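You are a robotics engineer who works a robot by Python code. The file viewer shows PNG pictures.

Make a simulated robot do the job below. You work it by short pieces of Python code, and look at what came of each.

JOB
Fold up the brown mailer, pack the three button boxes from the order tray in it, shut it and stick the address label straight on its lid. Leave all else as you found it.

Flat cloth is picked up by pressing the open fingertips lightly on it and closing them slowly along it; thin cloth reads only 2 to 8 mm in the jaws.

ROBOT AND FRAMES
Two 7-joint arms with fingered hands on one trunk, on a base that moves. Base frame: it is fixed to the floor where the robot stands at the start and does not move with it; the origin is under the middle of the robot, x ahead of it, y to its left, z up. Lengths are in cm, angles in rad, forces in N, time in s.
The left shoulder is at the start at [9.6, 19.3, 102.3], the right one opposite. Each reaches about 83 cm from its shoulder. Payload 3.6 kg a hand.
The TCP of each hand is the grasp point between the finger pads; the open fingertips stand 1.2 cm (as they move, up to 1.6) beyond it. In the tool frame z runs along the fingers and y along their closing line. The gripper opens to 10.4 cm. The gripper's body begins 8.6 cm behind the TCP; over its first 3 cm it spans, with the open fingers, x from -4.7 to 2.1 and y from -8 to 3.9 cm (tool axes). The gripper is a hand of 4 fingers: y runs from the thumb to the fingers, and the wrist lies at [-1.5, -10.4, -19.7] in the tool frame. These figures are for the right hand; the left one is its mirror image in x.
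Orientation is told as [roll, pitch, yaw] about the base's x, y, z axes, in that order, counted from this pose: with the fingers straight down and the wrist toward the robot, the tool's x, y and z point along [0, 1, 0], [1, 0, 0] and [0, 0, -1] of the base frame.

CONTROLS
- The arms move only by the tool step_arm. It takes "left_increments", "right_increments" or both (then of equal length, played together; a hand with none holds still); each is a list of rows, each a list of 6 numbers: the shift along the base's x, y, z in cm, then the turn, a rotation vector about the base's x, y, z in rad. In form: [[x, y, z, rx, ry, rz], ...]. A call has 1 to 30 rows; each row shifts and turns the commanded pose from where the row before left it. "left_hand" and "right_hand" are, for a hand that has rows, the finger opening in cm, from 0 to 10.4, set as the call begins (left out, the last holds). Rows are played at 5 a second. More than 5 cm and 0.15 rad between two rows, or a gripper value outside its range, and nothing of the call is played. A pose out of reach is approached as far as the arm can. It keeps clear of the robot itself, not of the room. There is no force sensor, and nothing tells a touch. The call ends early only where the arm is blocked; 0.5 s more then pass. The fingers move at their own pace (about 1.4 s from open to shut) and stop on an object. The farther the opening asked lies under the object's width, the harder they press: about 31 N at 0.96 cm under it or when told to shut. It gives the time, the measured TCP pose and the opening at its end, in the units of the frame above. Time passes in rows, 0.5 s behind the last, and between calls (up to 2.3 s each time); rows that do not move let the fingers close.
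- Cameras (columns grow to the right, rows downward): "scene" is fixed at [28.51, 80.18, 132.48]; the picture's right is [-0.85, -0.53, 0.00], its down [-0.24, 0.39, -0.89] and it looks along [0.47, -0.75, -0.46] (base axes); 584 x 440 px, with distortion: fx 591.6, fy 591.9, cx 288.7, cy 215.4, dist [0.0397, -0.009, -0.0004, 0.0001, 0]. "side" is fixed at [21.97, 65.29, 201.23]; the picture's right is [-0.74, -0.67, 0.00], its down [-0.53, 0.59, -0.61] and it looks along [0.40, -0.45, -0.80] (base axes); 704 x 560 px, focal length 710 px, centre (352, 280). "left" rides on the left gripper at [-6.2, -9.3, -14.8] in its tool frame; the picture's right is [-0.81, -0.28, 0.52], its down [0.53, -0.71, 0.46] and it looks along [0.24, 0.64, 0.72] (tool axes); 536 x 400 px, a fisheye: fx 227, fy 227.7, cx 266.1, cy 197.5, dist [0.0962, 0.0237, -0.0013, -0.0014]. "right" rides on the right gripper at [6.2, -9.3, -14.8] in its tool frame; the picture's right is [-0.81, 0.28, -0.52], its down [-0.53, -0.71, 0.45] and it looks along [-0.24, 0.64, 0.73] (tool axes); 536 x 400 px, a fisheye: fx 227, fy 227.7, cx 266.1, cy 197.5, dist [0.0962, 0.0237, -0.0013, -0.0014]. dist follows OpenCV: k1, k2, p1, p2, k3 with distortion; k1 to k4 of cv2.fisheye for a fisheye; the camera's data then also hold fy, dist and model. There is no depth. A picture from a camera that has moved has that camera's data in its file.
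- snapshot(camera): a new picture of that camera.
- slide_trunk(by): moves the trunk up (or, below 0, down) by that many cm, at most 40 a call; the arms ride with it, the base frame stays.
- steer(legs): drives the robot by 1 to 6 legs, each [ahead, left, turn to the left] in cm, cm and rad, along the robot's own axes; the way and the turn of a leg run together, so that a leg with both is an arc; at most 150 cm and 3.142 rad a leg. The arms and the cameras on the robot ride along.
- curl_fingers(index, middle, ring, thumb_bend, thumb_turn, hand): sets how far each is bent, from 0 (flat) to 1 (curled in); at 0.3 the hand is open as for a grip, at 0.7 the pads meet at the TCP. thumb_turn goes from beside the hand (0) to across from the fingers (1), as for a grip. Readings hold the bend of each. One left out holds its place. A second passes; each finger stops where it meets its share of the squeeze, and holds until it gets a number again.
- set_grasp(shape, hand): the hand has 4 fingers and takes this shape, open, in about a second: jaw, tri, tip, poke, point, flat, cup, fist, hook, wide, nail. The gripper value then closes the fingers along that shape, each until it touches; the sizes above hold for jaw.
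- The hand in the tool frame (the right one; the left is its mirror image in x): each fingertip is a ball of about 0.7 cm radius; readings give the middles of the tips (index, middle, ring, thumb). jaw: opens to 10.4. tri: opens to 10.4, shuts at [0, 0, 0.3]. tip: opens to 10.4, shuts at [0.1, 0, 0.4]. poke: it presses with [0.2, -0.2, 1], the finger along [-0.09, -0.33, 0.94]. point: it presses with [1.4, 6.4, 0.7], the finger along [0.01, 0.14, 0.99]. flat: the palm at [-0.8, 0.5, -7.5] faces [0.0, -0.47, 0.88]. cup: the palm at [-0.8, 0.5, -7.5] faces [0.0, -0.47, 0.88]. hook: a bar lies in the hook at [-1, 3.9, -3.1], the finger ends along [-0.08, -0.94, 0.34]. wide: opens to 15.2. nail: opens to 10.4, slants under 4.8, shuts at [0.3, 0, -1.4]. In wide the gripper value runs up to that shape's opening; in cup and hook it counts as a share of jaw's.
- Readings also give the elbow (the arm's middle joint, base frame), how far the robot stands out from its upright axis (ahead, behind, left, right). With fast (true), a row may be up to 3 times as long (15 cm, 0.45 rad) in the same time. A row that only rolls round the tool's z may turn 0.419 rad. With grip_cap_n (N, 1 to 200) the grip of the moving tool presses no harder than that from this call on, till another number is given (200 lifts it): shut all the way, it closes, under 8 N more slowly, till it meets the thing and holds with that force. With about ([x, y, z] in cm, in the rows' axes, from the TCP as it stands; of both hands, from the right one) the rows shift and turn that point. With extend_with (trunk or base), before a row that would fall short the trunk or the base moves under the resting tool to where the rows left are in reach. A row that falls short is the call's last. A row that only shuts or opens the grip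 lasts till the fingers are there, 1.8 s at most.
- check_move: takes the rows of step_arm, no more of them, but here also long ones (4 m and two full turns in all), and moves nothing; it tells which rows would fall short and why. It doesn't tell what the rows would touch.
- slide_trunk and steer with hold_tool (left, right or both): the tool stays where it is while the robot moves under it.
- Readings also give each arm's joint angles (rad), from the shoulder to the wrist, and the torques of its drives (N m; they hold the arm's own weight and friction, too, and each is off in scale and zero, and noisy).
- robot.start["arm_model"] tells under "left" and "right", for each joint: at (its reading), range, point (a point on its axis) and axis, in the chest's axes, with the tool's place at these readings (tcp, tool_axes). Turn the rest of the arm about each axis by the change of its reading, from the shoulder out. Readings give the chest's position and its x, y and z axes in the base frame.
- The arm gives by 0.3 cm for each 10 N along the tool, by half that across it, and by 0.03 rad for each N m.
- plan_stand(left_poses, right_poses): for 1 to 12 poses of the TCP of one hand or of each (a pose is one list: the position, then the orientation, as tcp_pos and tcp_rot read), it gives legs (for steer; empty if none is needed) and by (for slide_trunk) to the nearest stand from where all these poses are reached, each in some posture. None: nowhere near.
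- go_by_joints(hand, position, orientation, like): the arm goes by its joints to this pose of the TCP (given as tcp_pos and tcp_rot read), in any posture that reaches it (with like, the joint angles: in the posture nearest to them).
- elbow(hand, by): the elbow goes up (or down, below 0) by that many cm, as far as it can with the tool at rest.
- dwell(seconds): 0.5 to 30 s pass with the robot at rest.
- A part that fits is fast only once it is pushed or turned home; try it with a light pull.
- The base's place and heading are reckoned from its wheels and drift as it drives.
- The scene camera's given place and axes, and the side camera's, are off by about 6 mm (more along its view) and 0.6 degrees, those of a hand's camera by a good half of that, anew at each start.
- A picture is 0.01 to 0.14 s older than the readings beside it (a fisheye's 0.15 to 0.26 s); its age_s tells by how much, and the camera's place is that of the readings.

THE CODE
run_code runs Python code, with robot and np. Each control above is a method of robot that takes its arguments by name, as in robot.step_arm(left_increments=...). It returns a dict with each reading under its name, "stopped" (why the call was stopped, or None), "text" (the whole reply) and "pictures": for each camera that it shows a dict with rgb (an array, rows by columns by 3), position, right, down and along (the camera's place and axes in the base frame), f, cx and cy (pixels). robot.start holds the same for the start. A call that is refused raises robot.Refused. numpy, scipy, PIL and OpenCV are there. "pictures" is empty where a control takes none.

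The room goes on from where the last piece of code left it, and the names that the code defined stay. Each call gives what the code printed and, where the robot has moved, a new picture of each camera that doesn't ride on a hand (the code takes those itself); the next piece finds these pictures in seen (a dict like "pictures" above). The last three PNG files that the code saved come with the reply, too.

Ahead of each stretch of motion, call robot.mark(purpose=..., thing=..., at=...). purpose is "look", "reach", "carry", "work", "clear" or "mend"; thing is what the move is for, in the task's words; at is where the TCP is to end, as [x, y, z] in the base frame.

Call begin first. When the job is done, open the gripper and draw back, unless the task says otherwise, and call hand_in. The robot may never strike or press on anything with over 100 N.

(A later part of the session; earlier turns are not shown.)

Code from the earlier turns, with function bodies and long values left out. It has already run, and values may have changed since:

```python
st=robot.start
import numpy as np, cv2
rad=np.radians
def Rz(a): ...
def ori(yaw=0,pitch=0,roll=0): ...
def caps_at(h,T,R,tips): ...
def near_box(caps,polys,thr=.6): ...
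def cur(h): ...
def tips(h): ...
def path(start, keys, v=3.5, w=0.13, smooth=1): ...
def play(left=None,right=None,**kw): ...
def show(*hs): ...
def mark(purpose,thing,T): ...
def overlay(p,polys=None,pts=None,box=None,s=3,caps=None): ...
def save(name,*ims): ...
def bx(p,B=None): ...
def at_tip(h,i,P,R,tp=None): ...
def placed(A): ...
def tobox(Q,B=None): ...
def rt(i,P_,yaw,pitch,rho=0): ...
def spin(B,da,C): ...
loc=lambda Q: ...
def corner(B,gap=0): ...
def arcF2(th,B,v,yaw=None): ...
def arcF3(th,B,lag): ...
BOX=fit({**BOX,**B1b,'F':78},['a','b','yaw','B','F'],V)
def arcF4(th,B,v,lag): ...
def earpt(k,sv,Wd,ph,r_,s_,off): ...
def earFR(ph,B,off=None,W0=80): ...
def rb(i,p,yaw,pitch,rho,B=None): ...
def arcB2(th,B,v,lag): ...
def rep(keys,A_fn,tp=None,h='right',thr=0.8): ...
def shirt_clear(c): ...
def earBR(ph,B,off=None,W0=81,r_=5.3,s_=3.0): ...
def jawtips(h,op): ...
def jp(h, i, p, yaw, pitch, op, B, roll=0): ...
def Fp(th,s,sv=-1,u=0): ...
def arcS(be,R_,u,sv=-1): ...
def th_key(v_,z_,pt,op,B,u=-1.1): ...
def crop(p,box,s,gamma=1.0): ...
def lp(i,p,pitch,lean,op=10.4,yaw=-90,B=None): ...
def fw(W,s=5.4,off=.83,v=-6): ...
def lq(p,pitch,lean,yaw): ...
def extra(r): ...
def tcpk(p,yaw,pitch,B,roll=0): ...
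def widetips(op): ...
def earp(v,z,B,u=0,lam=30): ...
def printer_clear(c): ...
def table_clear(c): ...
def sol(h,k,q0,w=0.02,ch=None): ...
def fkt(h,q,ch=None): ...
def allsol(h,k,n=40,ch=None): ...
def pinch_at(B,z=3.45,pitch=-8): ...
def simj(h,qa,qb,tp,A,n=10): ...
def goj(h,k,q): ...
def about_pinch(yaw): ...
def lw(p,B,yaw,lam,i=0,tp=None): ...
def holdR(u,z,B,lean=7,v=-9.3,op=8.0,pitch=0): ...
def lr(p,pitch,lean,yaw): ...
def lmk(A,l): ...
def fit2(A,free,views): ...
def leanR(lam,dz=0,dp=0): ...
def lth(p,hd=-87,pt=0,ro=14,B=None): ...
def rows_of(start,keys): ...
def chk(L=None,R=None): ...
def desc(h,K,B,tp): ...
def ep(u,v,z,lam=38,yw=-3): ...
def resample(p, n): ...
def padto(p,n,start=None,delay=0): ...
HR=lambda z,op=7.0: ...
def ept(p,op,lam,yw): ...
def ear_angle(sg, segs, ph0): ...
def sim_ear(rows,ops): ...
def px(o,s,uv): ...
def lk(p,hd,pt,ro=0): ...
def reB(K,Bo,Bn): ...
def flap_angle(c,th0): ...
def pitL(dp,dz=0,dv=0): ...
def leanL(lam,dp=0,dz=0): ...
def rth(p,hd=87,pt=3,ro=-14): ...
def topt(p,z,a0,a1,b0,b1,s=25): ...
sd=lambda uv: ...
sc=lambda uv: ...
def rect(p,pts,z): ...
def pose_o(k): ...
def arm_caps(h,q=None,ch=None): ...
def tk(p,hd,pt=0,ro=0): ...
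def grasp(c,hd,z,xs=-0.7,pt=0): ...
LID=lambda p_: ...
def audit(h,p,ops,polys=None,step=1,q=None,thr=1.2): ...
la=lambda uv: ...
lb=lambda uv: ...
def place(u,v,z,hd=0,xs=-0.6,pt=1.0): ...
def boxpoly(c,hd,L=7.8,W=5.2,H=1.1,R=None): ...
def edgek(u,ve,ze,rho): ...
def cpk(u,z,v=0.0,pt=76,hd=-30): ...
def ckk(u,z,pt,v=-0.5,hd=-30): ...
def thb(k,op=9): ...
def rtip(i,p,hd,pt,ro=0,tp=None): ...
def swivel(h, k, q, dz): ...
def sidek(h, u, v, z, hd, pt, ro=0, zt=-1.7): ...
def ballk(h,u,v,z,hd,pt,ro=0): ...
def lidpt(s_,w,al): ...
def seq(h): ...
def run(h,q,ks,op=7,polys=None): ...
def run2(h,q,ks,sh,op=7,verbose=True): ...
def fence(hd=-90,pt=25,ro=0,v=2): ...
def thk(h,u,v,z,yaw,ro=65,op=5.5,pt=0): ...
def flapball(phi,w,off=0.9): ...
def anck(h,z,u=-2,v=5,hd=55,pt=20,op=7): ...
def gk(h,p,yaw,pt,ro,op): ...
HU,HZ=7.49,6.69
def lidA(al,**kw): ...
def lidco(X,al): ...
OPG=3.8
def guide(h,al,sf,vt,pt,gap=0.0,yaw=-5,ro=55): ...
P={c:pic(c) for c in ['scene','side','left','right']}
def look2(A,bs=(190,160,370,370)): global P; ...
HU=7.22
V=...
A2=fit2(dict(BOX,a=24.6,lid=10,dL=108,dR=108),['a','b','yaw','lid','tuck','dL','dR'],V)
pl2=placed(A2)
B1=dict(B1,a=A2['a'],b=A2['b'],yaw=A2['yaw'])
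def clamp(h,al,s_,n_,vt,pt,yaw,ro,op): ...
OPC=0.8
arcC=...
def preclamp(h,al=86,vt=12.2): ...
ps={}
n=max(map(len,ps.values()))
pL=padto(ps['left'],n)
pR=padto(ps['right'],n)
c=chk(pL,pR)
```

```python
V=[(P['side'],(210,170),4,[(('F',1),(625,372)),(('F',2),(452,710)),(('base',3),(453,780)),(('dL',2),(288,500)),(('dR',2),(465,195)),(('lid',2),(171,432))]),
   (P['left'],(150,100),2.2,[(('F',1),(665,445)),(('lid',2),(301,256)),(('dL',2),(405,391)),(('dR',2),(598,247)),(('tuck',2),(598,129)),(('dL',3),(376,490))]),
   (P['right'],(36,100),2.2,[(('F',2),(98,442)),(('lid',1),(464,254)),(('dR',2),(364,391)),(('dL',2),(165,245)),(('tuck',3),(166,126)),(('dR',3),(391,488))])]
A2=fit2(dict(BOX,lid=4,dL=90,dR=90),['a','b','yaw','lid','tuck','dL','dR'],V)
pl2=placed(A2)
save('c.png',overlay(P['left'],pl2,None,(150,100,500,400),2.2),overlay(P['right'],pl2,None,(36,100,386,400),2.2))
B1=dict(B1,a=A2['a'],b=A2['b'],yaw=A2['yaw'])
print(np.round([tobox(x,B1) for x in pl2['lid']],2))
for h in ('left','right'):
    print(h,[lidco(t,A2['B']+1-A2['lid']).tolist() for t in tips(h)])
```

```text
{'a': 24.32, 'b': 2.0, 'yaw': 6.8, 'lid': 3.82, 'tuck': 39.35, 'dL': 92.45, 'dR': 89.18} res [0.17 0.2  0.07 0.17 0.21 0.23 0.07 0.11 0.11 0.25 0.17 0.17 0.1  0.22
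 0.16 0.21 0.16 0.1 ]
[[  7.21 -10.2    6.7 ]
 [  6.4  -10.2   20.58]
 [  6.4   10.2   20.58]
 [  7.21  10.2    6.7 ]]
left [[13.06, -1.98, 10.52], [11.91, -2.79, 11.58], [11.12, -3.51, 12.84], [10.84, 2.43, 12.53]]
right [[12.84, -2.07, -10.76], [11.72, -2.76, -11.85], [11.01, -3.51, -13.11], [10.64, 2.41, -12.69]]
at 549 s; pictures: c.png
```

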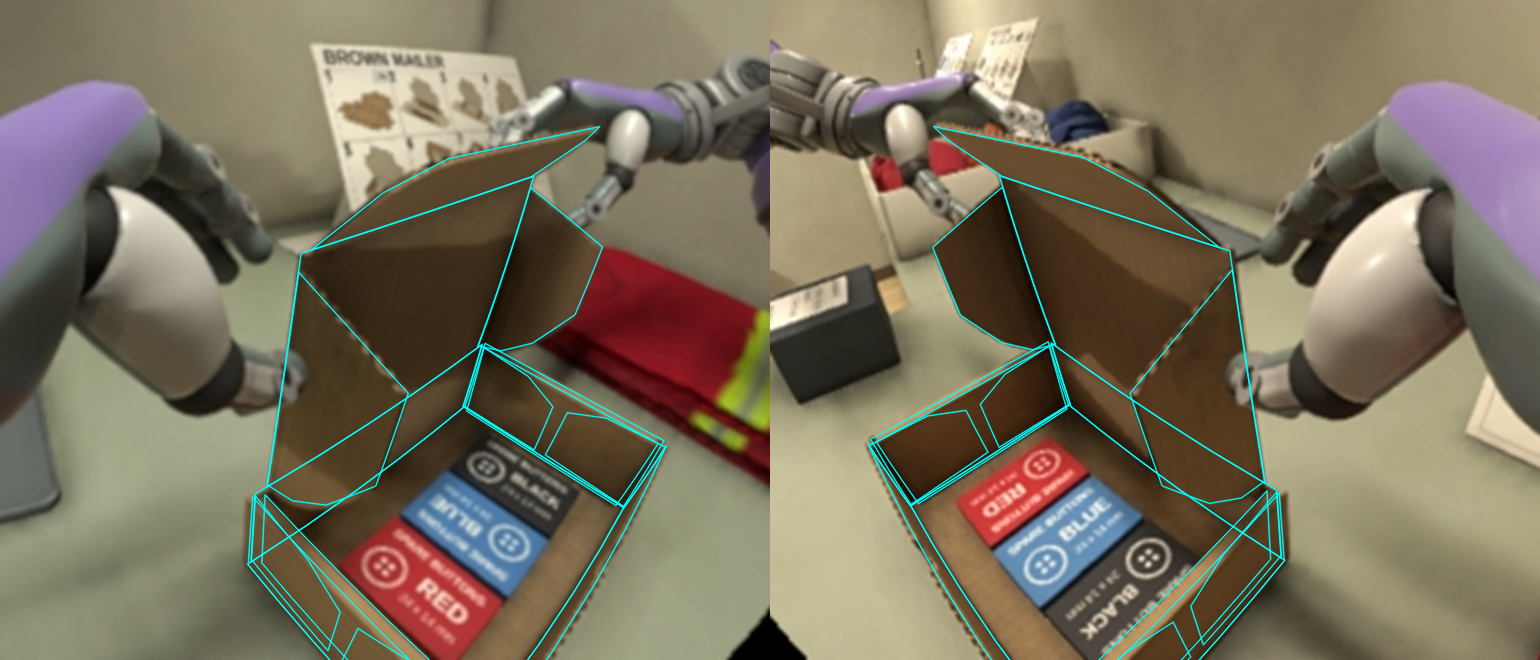

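```python
BOX.update({k:A2[k] for k in ['a','b','yaw','lid','tuck','dL','dR']}); pl=placed(BOX); HU=7.21
arcC=[(86.5,11.4,1.05,10.8,24,-18,43),(76,11.25,1.1,10.65,24,-18,42),(64,11.1,1.15,10.55,26,-18,40)]
ps={}
for h in ('left','right'):
    k0=clamp(h,*arcC[0],OPC)
    ps[h]=[cur(h)]*2+path(cur(h),[k0],v=0.7)+path(k0,[clamp(h,*a_,OPC) for a_ in arcC[1:]],v=0.5)
for a_ in arcC:
    k=clamp('left',*a_,OPC); tp=jawtips('left',OPC)@k[1].T+k[0]
    print(a_,[lidco(t,a_[0]).tolist() for t in tp],np.round(tobox(tp[3],B1),1))
print([len(p) for p in ps.values()])
n=max(map(len,ps.values())); pL=padto(ps['left'],n); pR=padto(ps['right'],n)
c=chk(pL,pR); print(c)
if c==['every row is in reach']:
    mark('work','lid and dust flaps of the mailer',pL[-1][0])
    r=play(left=pL,right=pR,left_hand=OPC,right_hand=OPC); show('left','right')
    look2(dict(BOX,lid=90.5-64,dL=118,dR=118),(210,170,390,380))
```

```text
(86.5, 11.4, 1.05, 10.8, 24, -18, 43) [[12.52, -0.74, 9.69], [11.38, -1.5, 10.7], [10.6, -2.32, 12.01], [11.4, 1.05, 10.8]] [ 5.5 10.8 18. ]
(76, 11.25, 1.1, 10.65, 24, -18, 42) [[12.01, -0.86, 9.53], [10.78, -1.41, 10.56], [9.88, -2.07, 11.89], [11.25, 1.1, 10.65]] [ 3.4 10.7 17.3]
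(64, 11.1, 1.15, 10.55, 26, -18, 40) [[11.5, -0.91, 9.43], [10.22, -1.25, 10.5], [9.26, -1.74, 11.85], [11.1, 1.15, 10.55]] [ 1.3 10.6 16.2]
[16, 17]
['every row is in reach']
left tcp [25.5  12.65 16.79] ypr [-11.3  25.9 -39.7] err [ 0.12  0.06 -0.07] [ 0.3  0.  -0. ] open 0.74 wide [0.66, 0.67, 0.68, 0.67, 1.0]
   tips [[26.35, 11.79, 17.3], [27.1, 12.91, 16.36], [27.62, 14.36, 15.76], [24.55, 12.7, 16.05]] tool [[-0.53, 1.12, 0.42], [1.11, 1.18, 0.45], [2.69, 1.12, -0.03], [0.06, -1.17, 0.29]]
   q [1.976, 0.981, -1.616, 2.093, 0.367, -0.405, 1.768] tq [11.29, 0.9, 6.56, 1.2, -0.24, 0.62, -0.02] elbow [-2. 54. 28.]
right tcp [27.74 -8.09 16.91] ypr [24.8 25.7 40.3] err [-0.1  -0.04  0.05] [0.1 0.4 0.1] open 0.79 jaw [0.67, 0.67, 0.67, 0.67, 1.0]
   tips [[28.28, -7.05, 17.45], [29.35, -7.98, 16.43], [30.3, -9.17, 15.87], [26.69, -8.35, 16.22]] tool [[0.6, 1.07, 0.4], [-1.14, 1.15, 0.46], [-2.7, 1.24, 0.01], [0.05, -1.26, 0.26]]
   q [1.11, 0.646, -0.068, 1.614, 1.637, -1.215, -0.148] tq [10.41, 4.35, 1.77, 4.99, 0.43, 0.31, -0.02] elbow [ -6. -28.  12.]
at 554 s; pictures: scene, side, a.png, b.png, c.png
```

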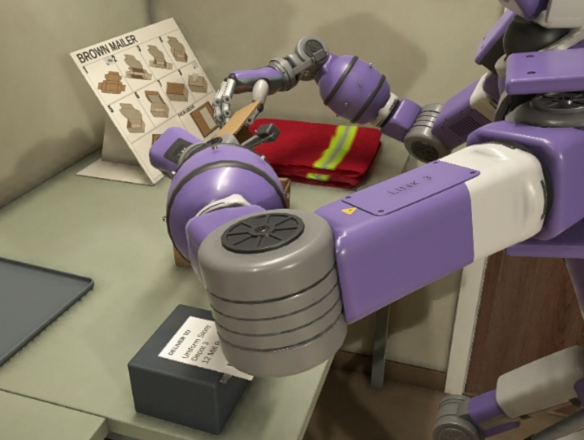

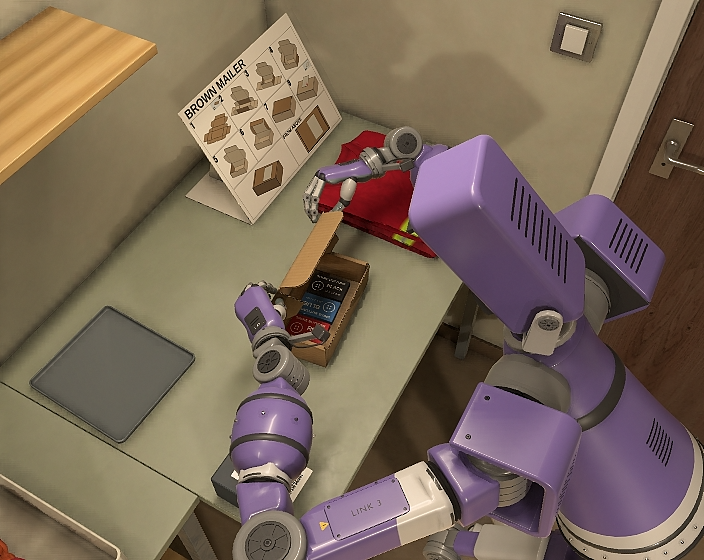

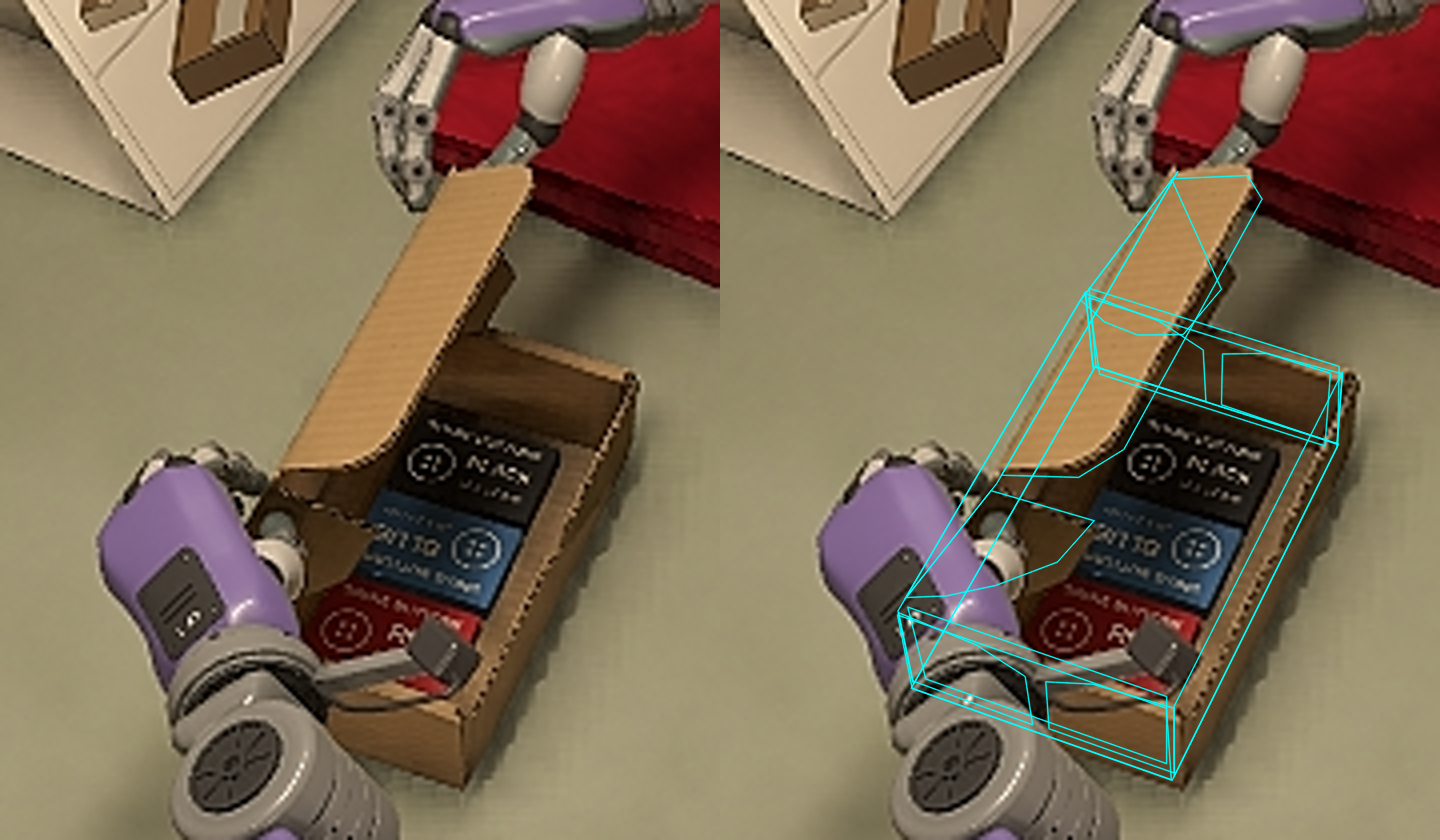

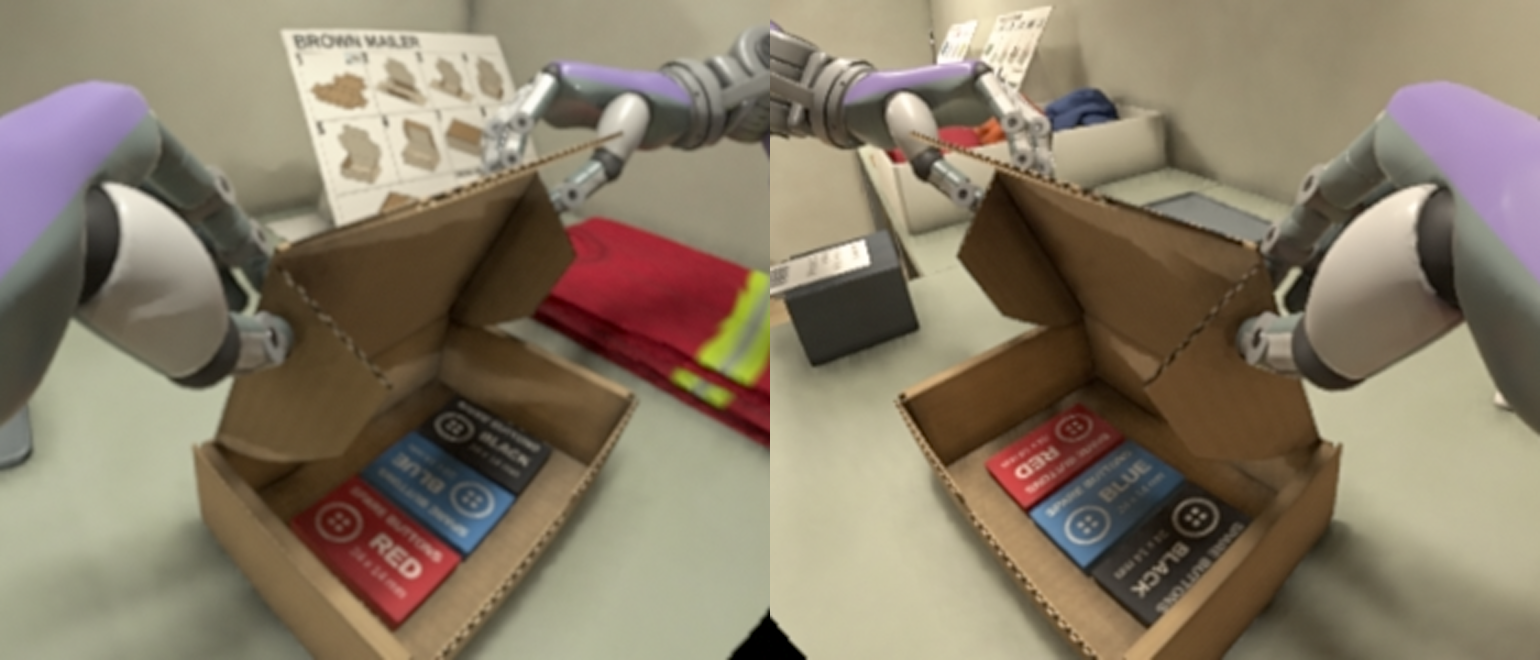

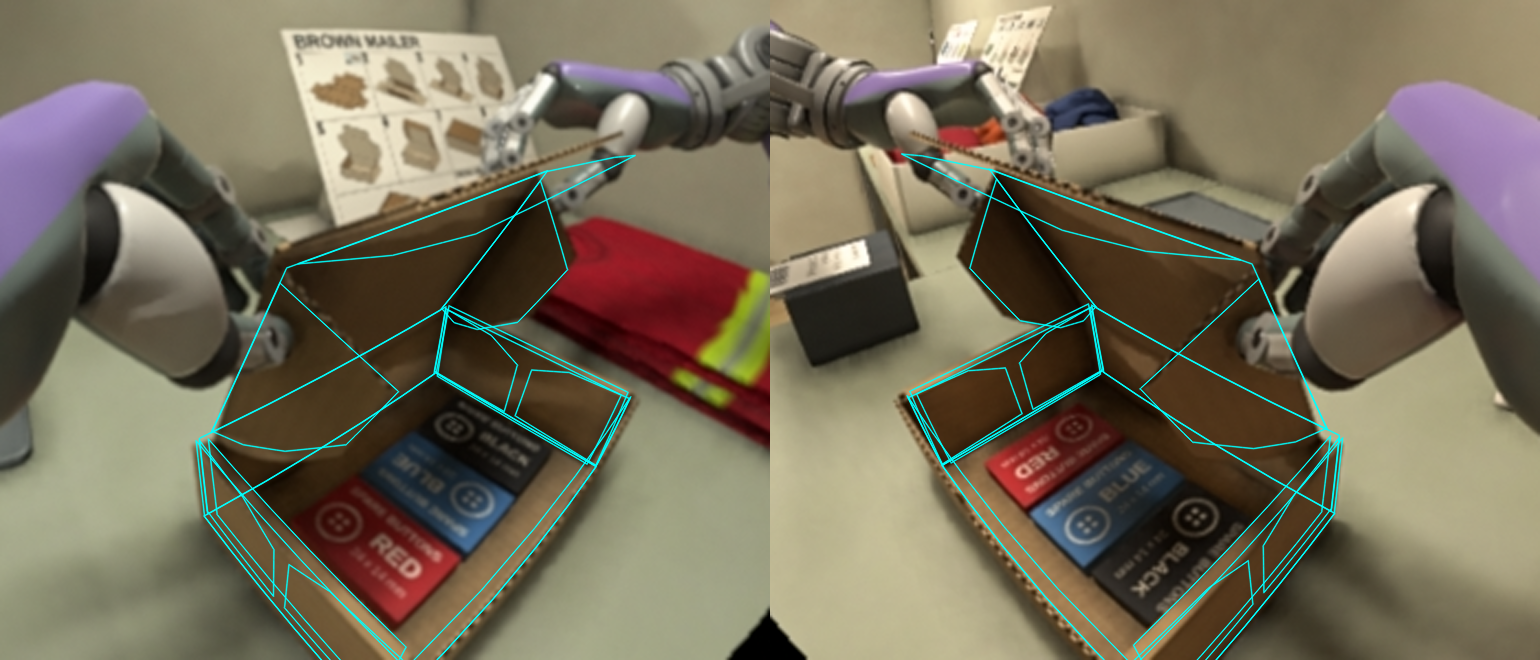

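```python
V=[(P['side'],(210,170),4,[(('F',1),(636,374)),(('F',2),(462,716)),(('base',3),(462,788))]),
   (P['left'],(150,100),2.2,[(('F',1),(637,398)),(('lid',2),(279,250)),(('dL',2),(390,386)),(('dR',2),(575,253)),(('tuck',2),(622,133))]),
   (P['right'],(36,100),2.2,[(('F',2),(125,397)),(('lid',1),(489,248)),(('dR',2),(378,382)),(('dL',2),(189,256)),(('tuck',3),(142,133))])]
A2=fit2(dict(BOX,lid=23,dL=115,dR=115),['a','b','yaw','lid','tuck','dL','dR'],V)
BOX.update({k:A2[k] for k in ['a','b','yaw','lid','tuck','dL','dR']}); pl=placed(BOX)
B1=dict(B1,a=A2['a'],b=A2['b'],yaw=A2['yaw']); al=90.5-A2['lid']
for h in ('left','right'): print(h,[lidco(t,al).tolist() for t in tips(h)])
```

```text
{'a': 23.72, 'b': 2.01, 'yaw': 6.98, 'lid': 21.48, 'tuck': 39.4, 'dL': 110.86, 'dR': 110.23} res [0.25 0.27 0.16 0.19 0.13 0.04 0.17 0.04 0.2  0.14 0.07 0.11 0.07]
left [[11.12, -0.61, 9.39], [9.93, -1.1, 10.41], [9.12, -1.53, 11.78], [10.56, 1.4, 10.51]]
right [[11.4, -0.32, -9.55], [10.11, -0.84, -10.6], [9.3, -1.39, -11.9], [10.87, 1.75, -10.64]]
at 554 s; pictures: none, as the robot has not moved
```

```python
arcC=[(56,10.5,1.2,10.5,28,-18,38),(42,10.35,1.12,10.48,32,-18,36)]
ps={h:path(cur(h),[clamp(h,*a_,OPC) for a_ in arcC],v=0.5) for h in ('left','right')}
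print([len(p) for p in ps.values()],[np.round(ps[h][0][0]-cur(h)[0],2) for h in ps])
n=max(map(len,ps.values())); pL=padto(ps['left'],n); pR=padto(ps['right'],n)
c=chk(pL,pR); print(c)
if c==['every row is in reach']:
    mark('work','lid and dust flaps of the mailer',pL[-1][0])
    r=play(left=pL,right=pR); show('left','right')
    look2(dict(BOX,lid=90.5-42,dL=112,dR=112),(220,180,400,390))
```

```text
[11, 11] [array([-0.32, -0.03, -0.28]), array([-0.31, -0.01, -0.28])]
['every row is in reach']
left tcp [22.24 12.22 13.72] ypr [-11.3  31.9 -35.8] err [ 0.09 -0.02  0.13] [ 0.2  0.1 -0.2] open 0.69 wide [0.66, 0.67, 0.68, 0.67, 1.0]
   tips [[23.03, 11.26, 14.32], [23.87, 12.54, 13.48], [24.4, 14.03, 13.0], [21.3, 12.24, 12.82]] tool [[-0.63, 1.14, 0.46], [1.11, 1.18, 0.45], [2.69, 1.12, -0.03], [0.03, -1.26, 0.32]]
   q [1.702, 1.004, -1.475, 2.229, 0.005, -0.552, 1.847] tq [9.59, 1.02, 6.66, 2.17, -0.44, 0.61, 0.07] elbow [-4. 54. 24.]
right tcp [24.5  -8.2  13.65] ypr [24.9 31.9 36.3] err [-0.16  0.09  0.06] [0.2 0.2 0.1] open 0.76 jaw [0.68, 0.67, 0.67, 0.68, 1.0]
   tips [[25.01, -7.17, 14.25], [26.16, -8.14, 13.37], [27.14, -9.37, 12.94], [23.59, -8.44, 12.84]] tool [[0.6, 1.07, 0.4], [-1.14, 1.15, 0.46], [-2.7, 1.24, 0.01], [0.01, -1.22, 0.26]]
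   q [0.862, 0.641, 0.051, 1.789, 1.637, -1.103, -0.272] tq [7.97, 4.38, 1.15, 4.84, 0.3, 0.38, -0.09] elbow [-12. -28.   9.]
at 557 s; pictures: scene, side, a.png, b.png, c.png
```

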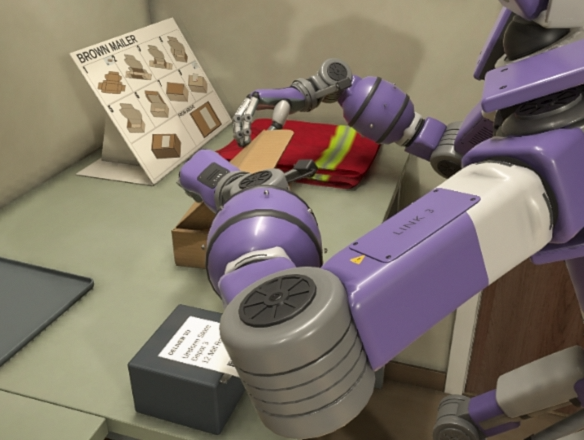

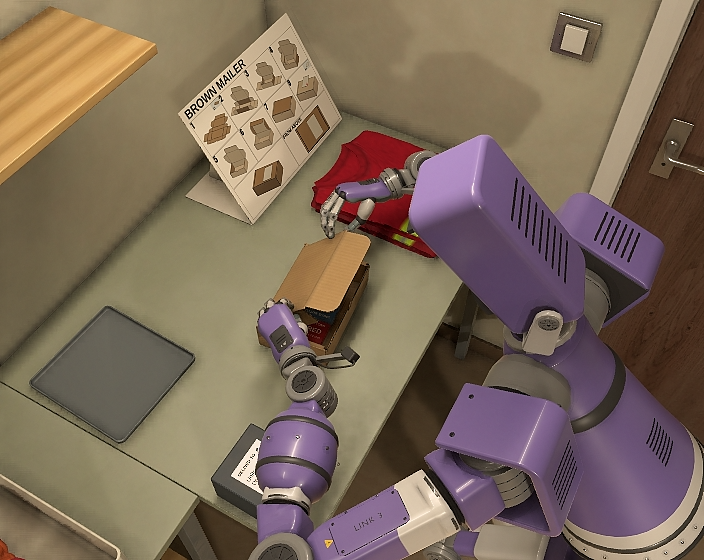

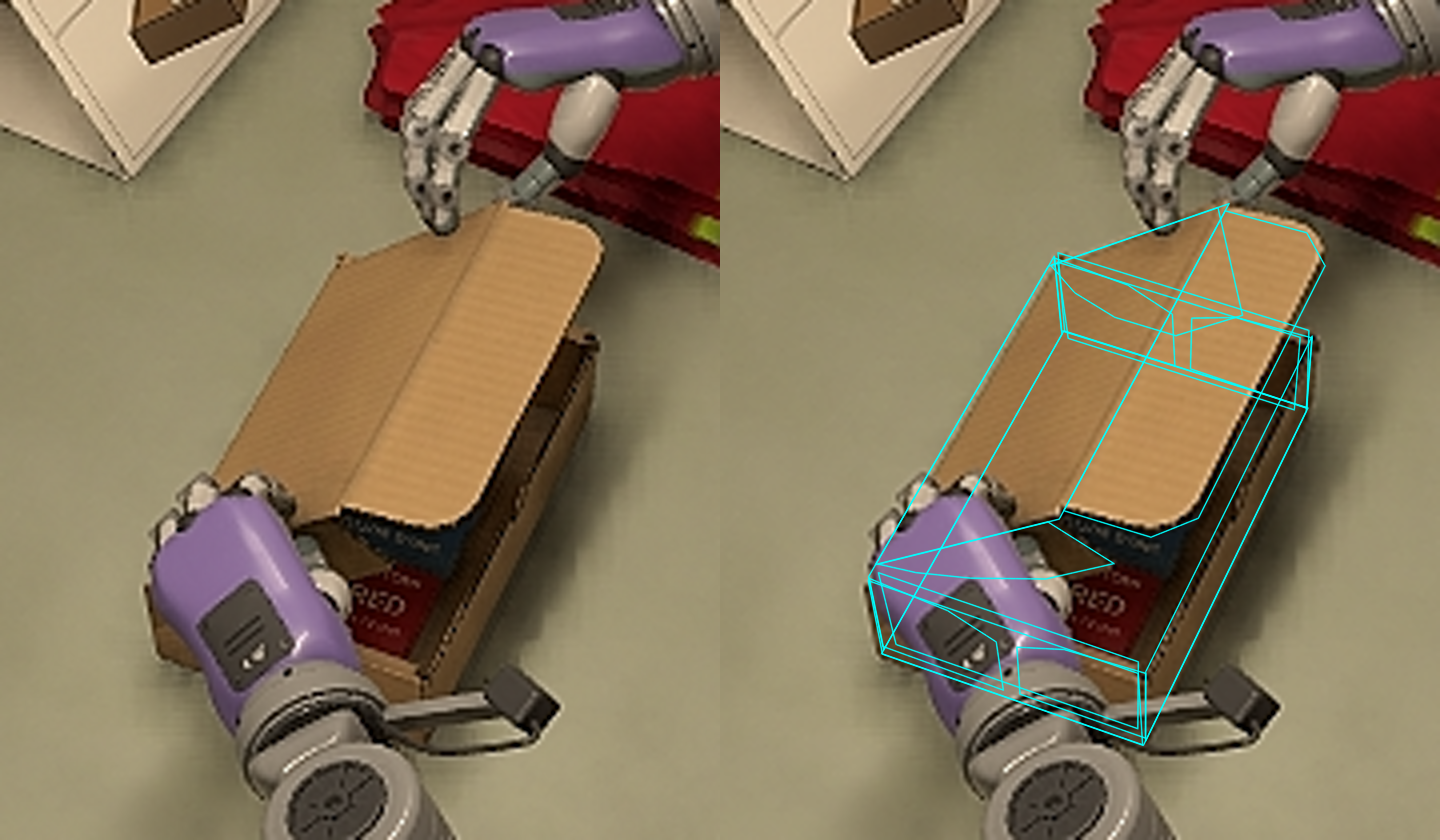

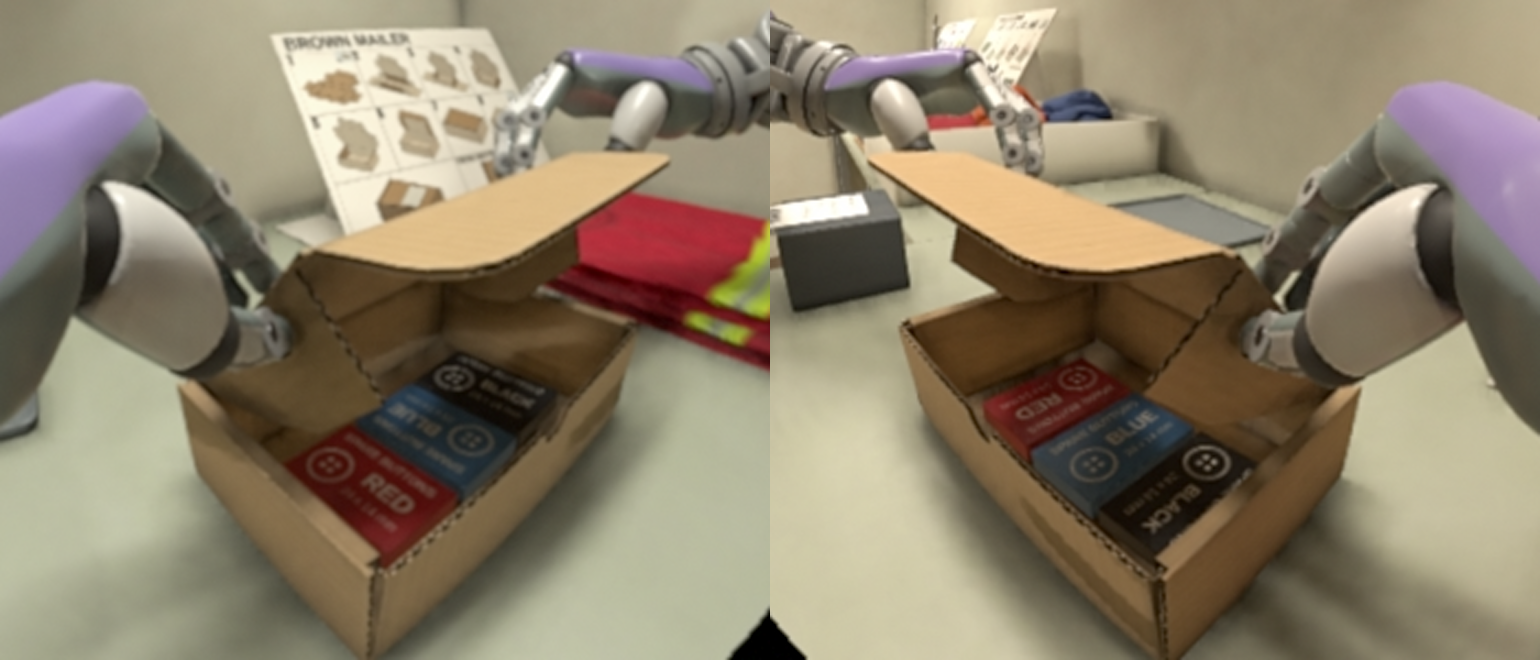

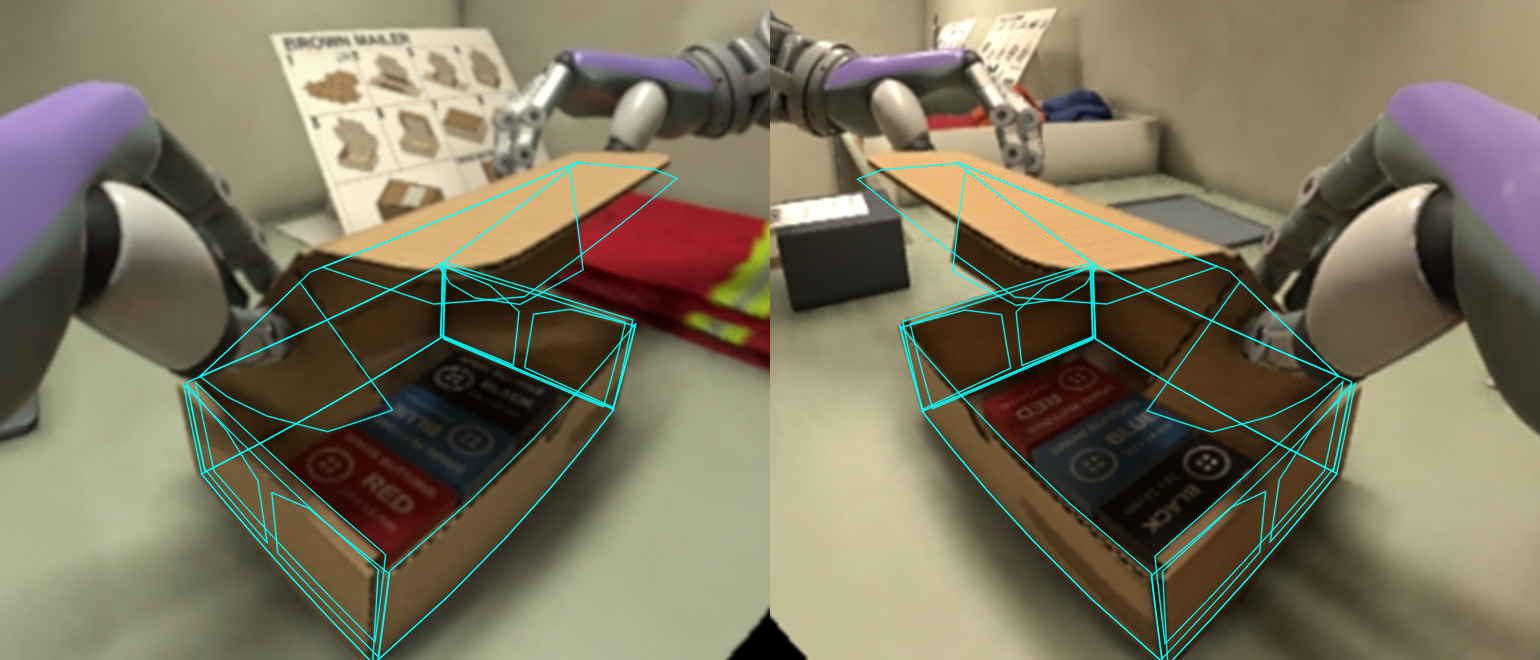

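```python
V=[(P['side'],(220,180),4,[(('F',1),(597,341)),(('F',2),(425,680)),(('lid',2),(338,514)),(('lid',1),(505,203))]),
   (P['left'],(150,100),2.2,[(('F',1),(638,327)),(('F',2),(376,570)),(('lid',2),(301,255)),(('dL',2),(383,397)),(('dR',2),(578,260)),(('tuck',2),(670,158))]),
   (P['right'],(36,100),2.2,[(('F',2),(130,326)),(('F',1),(388,573)),(('lid',1),(468,255)),(('dR',2),(376,393)),(('dL',2),(182,260)),(('tuck',3),(99,158))])]
A2=fit2(dict(BOX,lid=46),['a','b','yaw','lid','tuck','dL','dR','F'],V)
BOX.update({k:A2[k] for k in ['a','b','yaw','lid','tuck','dL','dR']}); pl=placed(BOX)
B1=dict(B1,a=A2['a'],b=A2['b'],yaw=A2['yaw']); al=90.5-A2['lid']
for h in ('left','right'): print(h,[lidco(t,al).tolist() for t in tips(h)])
def tuckpt(al,ta,w,off=0.9):
    hk=np.array([HU-13.9*np.cos(rad(al)),HZ+13.9*np.sin(rad(al))]); g=rad(al-ta)
    return hk+w*np.array([-np.cos(g),np.sin(g)])+off*np.array([np.sin(g),np.cos(g)])
def Tk(al,ta,w,v=0,yaw=15,pt=28,ro=30,op=6):
    u,z=tuckpt(al,ta,w); return rtip(3,(u,v,z),yaw,pt,ro,jawtips('right',op))
qL=run2('left',np.array(st['left_joint angles']),[cur('left'),clamp('left',28,10.2,1.05,10.5,35,-18,34,OPC)],[0,0,0],OPC)
qR=run2('right',np.array(st['right_joint angles']),[cur('right'),clamp('right',28,10.2,1.05,10.5,35,-18,34,OPC)],[0,0,0],OPC)
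seq=[(50,39,5.1),(30,47,4.7),(27,62,4.5),(27.5,82,4.2),(28.5,104,3.9),(20,104,3.8)]
for yaw,pt,ro in [(15,28,30),(15,20,30),(25,25,35),(10,35,35)]:
    print(yaw,pt,ro); ks=[Tk(*s_,0,yaw,pt,ro) for s_ in seq]
    run2('right',qR,ks,[0,0,0],6)
    print('   fingers n:',[[lidco(t,s_[0])[:2].round(1).tolist() for t in (jawtips('right',6)@k[1].T+k[0])[[0,2]]] for k,s_ in zip(ks,seq)])
for hd,pt in [(-80,20),(-85,25),(-80,35)]:
    print('fence',hd,pt); k=fence(hd,pt,0,-2); print(np.round([tobox(t,B1) for t in jawtips('left',7)@k[1].T+k[0]],1).tolist())
    run2('left',qL,[(fkt('left',qL)[0]+[0,4,4],fkt('left',qL)[1]),(k[0]+[2,5,8],k[1]),k],[0,0,0],7)
```

```text
{'a': 23.72, 'b': 2.06, 'yaw': 6.5, 'lid': 46.23, 'tuck': 36.68, 'dL': 110.81, 'dR': 114.23, 'F': 87.35} res [0.23 0.34 0.46 0.32 0.14 0.34 0.1  0.11 0.1  0.03 0.13 0.43 0.12 0.08
 0.11 0.19]
left [[10.23, -0.68, 9.22], [8.95, -0.76, 10.4], [8.11, -0.9, 11.81], [10.34, 1.52, 10.39]]
right [[10.27, -0.54, -9.31], [8.92, -0.64, -10.41], [8.02, -0.91, -11.74], [10.4, 1.55, -10.42]]
   [22.1 12.2 13.6] elb [-4. 54. 24.] [ 1.69  1.   -1.47  2.23 -0.01 -0.55  1.86] m0.28/4 err 0.0 8.2 bulge
   [21.1 12.2 11.4] elb [-5. 54. 22.] [ 1.56  1.   -1.44  2.25 -0.2  -0.58  1.89] m0.27/4 err 0.0 5.6 bulge
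   [24.7 -8.3 13.6] elb [-11. -28.   9.] [ 0.87  0.64  0.05  1.79  1.63 -1.1  -0.28] m0.73/4 err 0.0 6.2 bulge
   [23.5 -8.4 11.4] elb [-14. -27.   7.] [ 0.75  0.6   0.1   1.84  1.63 -1.05 -0.37] m0.68/4 err 0.0 5.1 bulge
15 28 30
   [20.3  2.4 21.2] elb [ -7. -23.   8.] [ 1.02  0.47 -0.08  2.26  1.06 -1.31  0.39] m0.25/4 err 0.0 8.6 elbow
   [17.3  2.1 15.1] elb [-14. -23.   5.] [ 0.75  0.47 -0.03  2.34  1.03 -1.19  0.28] m0.17/4 err 0.0 10.1 bulge
   [17.5  2.1 13.1] elb [-15. -23.   4.] [ 0.7   0.46 -0.04  2.31  1.03 -1.15  0.22] m0.20/4 err 0.0 9.5 bulge
   [18.6  2.2 12.2] elb [-15. -23.   4.] [ 0.71  0.45 -0.06  2.26  1.03 -1.12  0.18] m0.25/4 err 0.0 8.7 bulge
   [20.   2.4 11.7] elb [-14. -22.   4.] [ 0.74  0.44 -0.08  2.21  1.02 -1.11  0.16] m0.31/4 err 0.0 7.8 bulge
   [19.7  2.3  9.7] elb [-15. -22.   4.] [ 0.69  0.44 -0.08  2.19  1.03 -1.06  0.1 ] m0.32/4 err 0.0 7.3 bulge
   fingers n: [[[17.3, -4.6], [15.4, -5.0]], [[14.3, -3.4], [12.4, -3.2]], [[13.0, -2.5], [11.1, -2.2]], [[11.6, -2.1], [9.8, -1.7]], [[10.2, -2.2], [8.3, -1.9]], [[9.3, -1.7], [7.5, -1.1]]]
15 20 30
   [20.5  2.5 20.7] elb [ -5. -25.  10.] [ 1.13  0.54 -0.17  2.2   1.09 -1.39  0.51] m0.31/4 err 0.0 7.6 elbow
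   [17.5  2.1 14.6] elb [-11. -25.   7.] [ 0.87  0.56 -0.13  2.3   1.04 -1.27  0.43] m0.22/4 err 0.0 10.3 bulge
   [17.7  2.2 12.7] elb [-12. -25.   6.] [ 0.82  0.55 -0.13  2.28  1.03 -1.22  0.38] m0.24/4 err 0.0 9.5 bulge
   [18.8  2.3 11.7] elb [-12. -25.   6.] [ 0.82  0.54 -0.15  2.23  1.02 -1.2   0.34] m0.29/4 err 0.0 8.6 bulge
   [20.2  2.4 11.3] elb [-11. -24.   6.] [ 0.85  0.52 -0.17  2.17  1.02 -1.19  0.32] m0.34/4 err 0.0 7.9 bulge
   [19.9  2.4  9.3] elb [-12. -24.   6.] [ 0.8   0.52 -0.18  2.16  1.01 -1.14  0.27] m0.36/4 err 0.0 7.2 bulge
   fingers n: [[[16.3, -4.3], [14.5, -4.5]], [[13.4, -2.8], [11.6, -2.4]], [[12.2, -1.9], [10.4, -1.4]], [[10.8, -1.4], [9.0, -1.0]], [[9.3, -1.6], [7.6, -1.1]], [[8.6, -0.9], [6.9, -0.2]]]
25 25 35
   [20.1  2.9 21. ] elb [ -6. -25.  10.] [ 1.1   0.56 -0.15  2.07  1.38 -1.26  0.25] m0.44/4 err 0.0 8.3 elbow
   [17.1  2.6 14.9] elb [-11. -26.   7.] [ 0.86  0.57 -0.1   2.16  1.37 -1.17  0.14] m0.36/4 err 0.0 8.5 bulge
   [17.3  2.6 12.9] elb [-12. -25.   7.] [ 0.82  0.56 -0.11  2.13  1.36 -1.14  0.08] m0.38/4 err 0.0 7.5 bulge
   [18.4  2.8 12. ] elb [-12. -25.   6.] [ 0.83  0.54 -0.13  2.08  1.36 -1.13  0.04] m0.43/4 err 0.0 6.7 bulge
   [19.8  2.9 11.6] elb [-11. -24.   7.] [ 0.87  0.53 -0.15  2.02  1.36 -1.13  0.01] m0.49/4 err 0.0 5.9 bulge
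   [19.6  2.9  9.6] elb [-12. -24.   6.] [ 0.82  0.52 -0.15  2.    1.36 -1.1  -0.05] m0.51/4 err 0.0 5.1 bulge
   fingers n: [[[17.3, -4.1], [14.9, -4.7]], [[14.4, -3.0], [12.0, -2.8]], [[13.2, -2.1], [10.8, -1.7]], [[11.8, -1.7], [9.4, -1.3]], [[10.3, -1.8], [7.9, -1.4]], [[9.5, -1.3], [7.2, -0.6]]]
10 35 35
   [20.1  2.  21.5] elb [-10. -22.   6.] [ 0.89  0.43 -0.    2.31  1.04 -1.18  0.34] m0.21/4 err 0.0 10.5 fore
   [17.1  1.7 15.5] elb [-17. -22.   3.] [ 0.62  0.42  0.04  2.36  1.06 -1.04  0.18] m0.15/4 err 0.0 10.3 bulge
   [17.3  1.7 13.5] elb [-18. -21.   3.] [ 0.58  0.41  0.03  2.33  1.07 -1.    0.11] m0.19/4 err 0.0 9.5 bulge
   [18.4  1.8 12.6] elb [-18. -21.   3.] [ 0.59  0.4   0.01  2.28  1.07 -0.97  0.07] m0.24/4 err 0.0 8.5 bulge
   [19.8  2.  12.1] elb [-17. -21.   3.] [ 0.63  0.39 -0.01  2.22  1.07 -0.96  0.05] m0.29/4 err 0.0 7.6 bulge
   [19.5  2.  10.1] elb [-18. -21.   3.] [ 0.58  0.38 -0.02  2.2   1.1  -0.92 -0.02] m0.32/4 err 0.0 6.8 bulge
   fingers n: [[[18.1, -4.8], [16.2, -5.2]], [[15.0, -4.0], [13.0, -3.6]], [[13.7, -3.1], [11.7, -2.6]], [[12.3, -2.6], [10.4, -2.2]], [[10.9, -2.7], [8.9, -2.3]], [[9.9, -2.3], [8.1, -1.6]]]
fence -80 20
[[8.3, -2.0, 4.0], [10.0, -1.7, 4.0], [11.6, -1.4, 4.4], [7.5, 6.0, 1.2]]
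   [21.1 16.2 15.4] elb [-8. 57. 25.] [ 1.69  1.15 -1.44  2.3  -0.04 -0.49  1.86] m0.21/4 err 0.0 9.1 wrist
   [33.6 10.1 10.9] elb [ 7. 40. 37.] [ 2.37  0.42 -2.24  1.22  0.04  0.58  1.64] m0.32/3 err 0.0 15.8 bulge
   [31.6  5.1  2.9] elb [ 9. 37. 32.] [ 2.18  0.34 -2.18  1.22  0.04  0.42  1.55] m0.38/3 err 0.0 9.9 bulge
fence -85 25
[[8.3, -2.0, 4.0], [10.0, -1.9, 4.0], [11.7, -1.6, 4.4], [8.2, 5.8, 0.5]]
   [21.1 16.2 15.4] elb [-8. 57. 25.] [ 1.69  1.15 -1.44  2.3  -0.04 -0.49  1.86] m0.21/4 err 0.0 9.1 wrist
   [34.  10.  10.6] elb [ 8. 41. 33.] [ 2.21  0.45 -2.04  1.1  -0.09  0.73  1.6 ] m0.53/3 err 0.0 13.7 bulge
   [32.   5.   2.6] elb [ 8. 38. 28.] [ 2.04  0.36 -2.    1.09 -0.08  0.58  1.5 ] m0.57/3 err 0.0 7.6 bulge
fence -80 35
[[8.3, -2.0, 4.0], [10.0, -1.7, 4.0], [11.6, -1.3, 4.4], [7.7, 5.0, -0.8]]
   [21.1 16.2 15.4] elb [-8. 57. 25.] [ 1.69  1.15 -1.44  2.3  -0.04 -0.49  1.86] m0.21/4 err 0.0 9.1 wrist
   [33.7  9.7  9.9] elb [ 6. 44. 28.] [ 2.    0.57 -1.75  1.22 -0.18  0.6   1.56] m0.81/3 err 0.0 9.0 bulge
   [31.7  4.7  1.9] elb [ 6. 41. 22.] [ 1.81  0.46 -1.7   1.17 -0.18  0.49  1.42] m0.86/2 err 0.0 2.5 bulge
at 557 s; pictures: none, as the robot has not moved
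```

```python
def fence2(hd,pt,ro,op,v=1.5,z=4.8,u=8.25): return at_tip('left',0,bx([u,v,z],B1),ori(hd+B1['yaw'],pt,ro),jawtips('left',op))
plA=placed(dict(BOX,lid=90.5-52,dL=90,dR=90))
for hd,pt,ro,op in [(-84,20,0,5),(-84,20,8,5),(-84,20,-8,5),(-80,20,8,5),(-80,24,10,4),(-75,22,8,4)]:
    k=fence2(hd,pt,ro,op); print(hd,pt,ro,op,np.round([tobox(t,B1) for t in jawtips('left',op)@k[1].T+k[0]],1).tolist(),near_box(caps_at('left',k[0],k[1],jawtips('left',op)),plA,1.0))
    q=run2('left',qL,[(fkt('left',qL)[0]+[0,4,4],fkt('left',qL)[1]),(k[0]+[2,5,8],k[1])],[0,0,0],op,False); run2('left',q,[k],[0,0,0],op)
```

```text
-84 20 0 5 [[8.2, 1.5, 4.8], [9.9, 1.7, 4.8], [11.6, 1.9, 5.2], [8.2, 7.7, 2.7]] {('index2', 'B'): 0.3, ('index2', 'lid'): 0.3, ('thumb1', 'B'): 0.7, ('thumb1', 'lid'): 0.3, ('thumb1', 'dL'): 0.5, ('thumb2', 'B'): -0.0, ('thumb2', 'lid'): -0.0, ('thumb2', 'dL'): 0.7}
   [31.7  7.7  4.1] elb [ 8. 39. 32.] [ 2.19  0.39 -2.16  1.19 -0.02  0.56  1.55] m0.41/3 err 0.0 10.0 bulge
-84 20 8 5 [[8.2, 1.5, 4.8], [9.9, 1.7, 5.0], [11.5, 2.1, 5.6], [8.2, 7.7, 2.8]] {('index1', 'lid'): 0.8, ('index2', 'B'): 0.0, ('index2', 'lid'): 0.0, ('thumb1', 'B'): 0.6, ('thumb1', 'lid'): -0.4, ('thumb1', 'dL'): -0.1, ('thumb1', 'iL'): 0.9, ('thumb2', 'B'): -0.6, ('thumb2', 'lid'): -0.6, ('thumb2', 'dL'): 0.5, ('thumb2', 'iL'): 1.0}
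   [31.6  7.7  4.1] elb [ 8. 40. 33.] [ 2.22  0.44 -2.17  1.36 -0.01  0.34  1.45] m0.39/3 err 0.0 9.9 bulge
-84 20 -8 5 [[8.2, 1.5, 4.8], [9.9, 1.6, 4.5], [11.6, 1.7, 4.7], [8.2, 7.7, 2.6]] {('index2', 'B'): 0.3, ('index2', 'lid'): 0.5, ('thumb1', 'lid'): 1.0, ('thumb2', 'B'): 0.2, ('thumb2', 'lid'): 0.6}
   [31.7  7.7  4. ] elb [ 9. 37. 30.] [ 2.13  0.31 -2.14  0.97 -0.01  0.79  1.62] m0.42/3 err 0.0 10.1 bulge
-80 20 8 5 [[8.2, 1.5, 4.8], [9.9, 1.9, 5.0], [11.5, 2.3, 5.6], [7.7, 7.7, 2.8]] {('index1', 'lid'): 0.8, ('index2', 'B'): 0.0, ('index2', 'lid'): 0.0, ('thumb1', 'B'): 0.8, ('thumb1', 'lid'): -0.8, ('thumb1', 'dL'): -0.3, ('thumb1', 'iL'): 1.0, ('thumb2', 'B'): -0.8, ('thumb2', 'lid'): -0.8, ('thumb2', 'dL'): 0.4, ('thumb2', 'iL'): 1.0, ('palm', 'lid'): 0.9, ('palm', 'dL'): 0.9, ('heel', 'lid'): 0.9, ('heel', 'dL'): 0.9}
   [31.4  7.7  4.1] elb [ 7. 41. 33.] [ 2.25  0.45 -2.2   1.43  0.05  0.23  1.45] m0.37/3 err 0.0 10.1 bulge
-80 24 10 4 [[8.2, 1.5, 4.8], [9.9, 1.9, 5.0], [11.4, 2.4, 5.7], [7.9, 6.6, 2.8]] {('index1', 'lid'): 0.7, ('index2', 'B'): -0.0, ('index2', 'lid'): -0.0, ('thumb1', 'B'): 0.5, ('thumb1', 'lid'): -1.1, ('thumb1', 'dL'): -0.3, ('thumb1', 'iL'): 0.9, ('thumb2', 'B'): -0.8, ('thumb2', 'lid'): -0.8, ('thumb2', 'dL'): 0.9, ('palm', 'lid'): 0.3, ('palm', 'dL'): 0.3, ('heel', 'lid'): 0.3, ('heel', 'dL'): 0.3}
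   [31.5  7.2  4.1] elb [ 7. 42. 31.] [ 2.15  0.5  -2.08  1.46 -0.02  0.18  1.41] m0.49/3 err 0.0 8.4 bulge
-75 22 8 4 [[8.2, 1.5, 4.8], [9.9, 2.0, 5.0], [11.4, 2.6, 5.6], [7.5, 6.7, 2.9]] {('index1', 'lid'): 0.9, ('index2', 'B'): 0.1, ('index2', 'lid'): 0.1, ('thumb1', 'B'): 1.0, ('thumb1', 'lid'): -1.2, ('thumb1', 'dL'): -0.1, ('thumb2', 'B'): -0.8, ('thumb2', 'lid'): -0.6, ('palm', 'lid'): 0.3, ('palm', 'dL'): 0.5, ('heel', 'lid'): 0.1, ('heel', 'dL'): 0.1}
   [31.3  7.2  4.2] elb [ 7. 42. 33.] [ 2.22  0.48 -2.16  1.5   0.1   0.09  1.42] m0.41/3 err 0.0 9.6 bulge
at 557 s; pictures: none, as the robot has not moved
```

```python
a28=(28,10.2,1.1,10.52,35,-18,34)
ps={h:path(cur(h),[clamp(h,*a28,OPC)],v=0.55) for h in ('left','right')}
n=max(map(len,ps.values())); pL=padto(ps['left'],n); pR=padto(ps['right'],n)
c=chk(pL,pR); print(n,c)
if c==['every row is in reach']:
    mark('work','lid of the mailer',pL[-1][0])
    r=play(left=pL,right=pR); show('left','right')
    look2(dict(BOX,lid=90.5-29,dL=105,dR=105),(220,180,400,390))
```

```text
6 ['every row is in reach']
left tcp [21.04 12.29 11.34] ypr [-12.   35.  -33.9] err [-0.07  0.07 -0.02] [ 0.1  0.  -0.4] open 0.81 wide [0.67, 0.67, 0.68, 0.67, 1.0]
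   tips [[21.71, 11.3, 11.96], [22.7, 12.62, 11.25], [23.23, 14.12, 10.78], [20.13, 12.28, 10.4]] tool [[-0.69, 1.06, 0.45], [1.09, 1.22, 0.43], [2.69, 1.12, -0.03], [-0.02, -1.27, 0.33]]
   q [1.569, 1.0, -1.443, 2.243, -0.202, -0.572, 1.897] tq [9.62, 1.54, 5.9, 2.55, -0.3, 0.52, 0.04] elbow [-5. 54. 22.]
right tcp [23.3  -8.6  11.52] ypr [24.6 34.7 33.8] err [-0.16 -0.17  0.16] [-0.3  0.2  0. ] open 0.67 jaw [0.68, 0.66, 0.67, 0.68, 1.0]
   tips [[23.82, -7.63, 12.05], [24.94, -8.59, 11.44], [25.94, -9.85, 10.98], [22.44, -8.76, 10.52]] tool [[0.52, 1.02, 0.42], [-1.07, 1.18, 0.38], [-2.7, 1.24, 0.01], [-0.01, -1.27, 0.4]]
   q [0.747, 0.611, 0.103, 1.84, 1.632, -1.047, -0.37] tq [7.0, 5.04, 1.39, 4.91, 0.48, 0.07, 0.07] elbow [-14. -27.   7.]
at 559 s; pictures: scene, side, a.png, b.png, c.png
```

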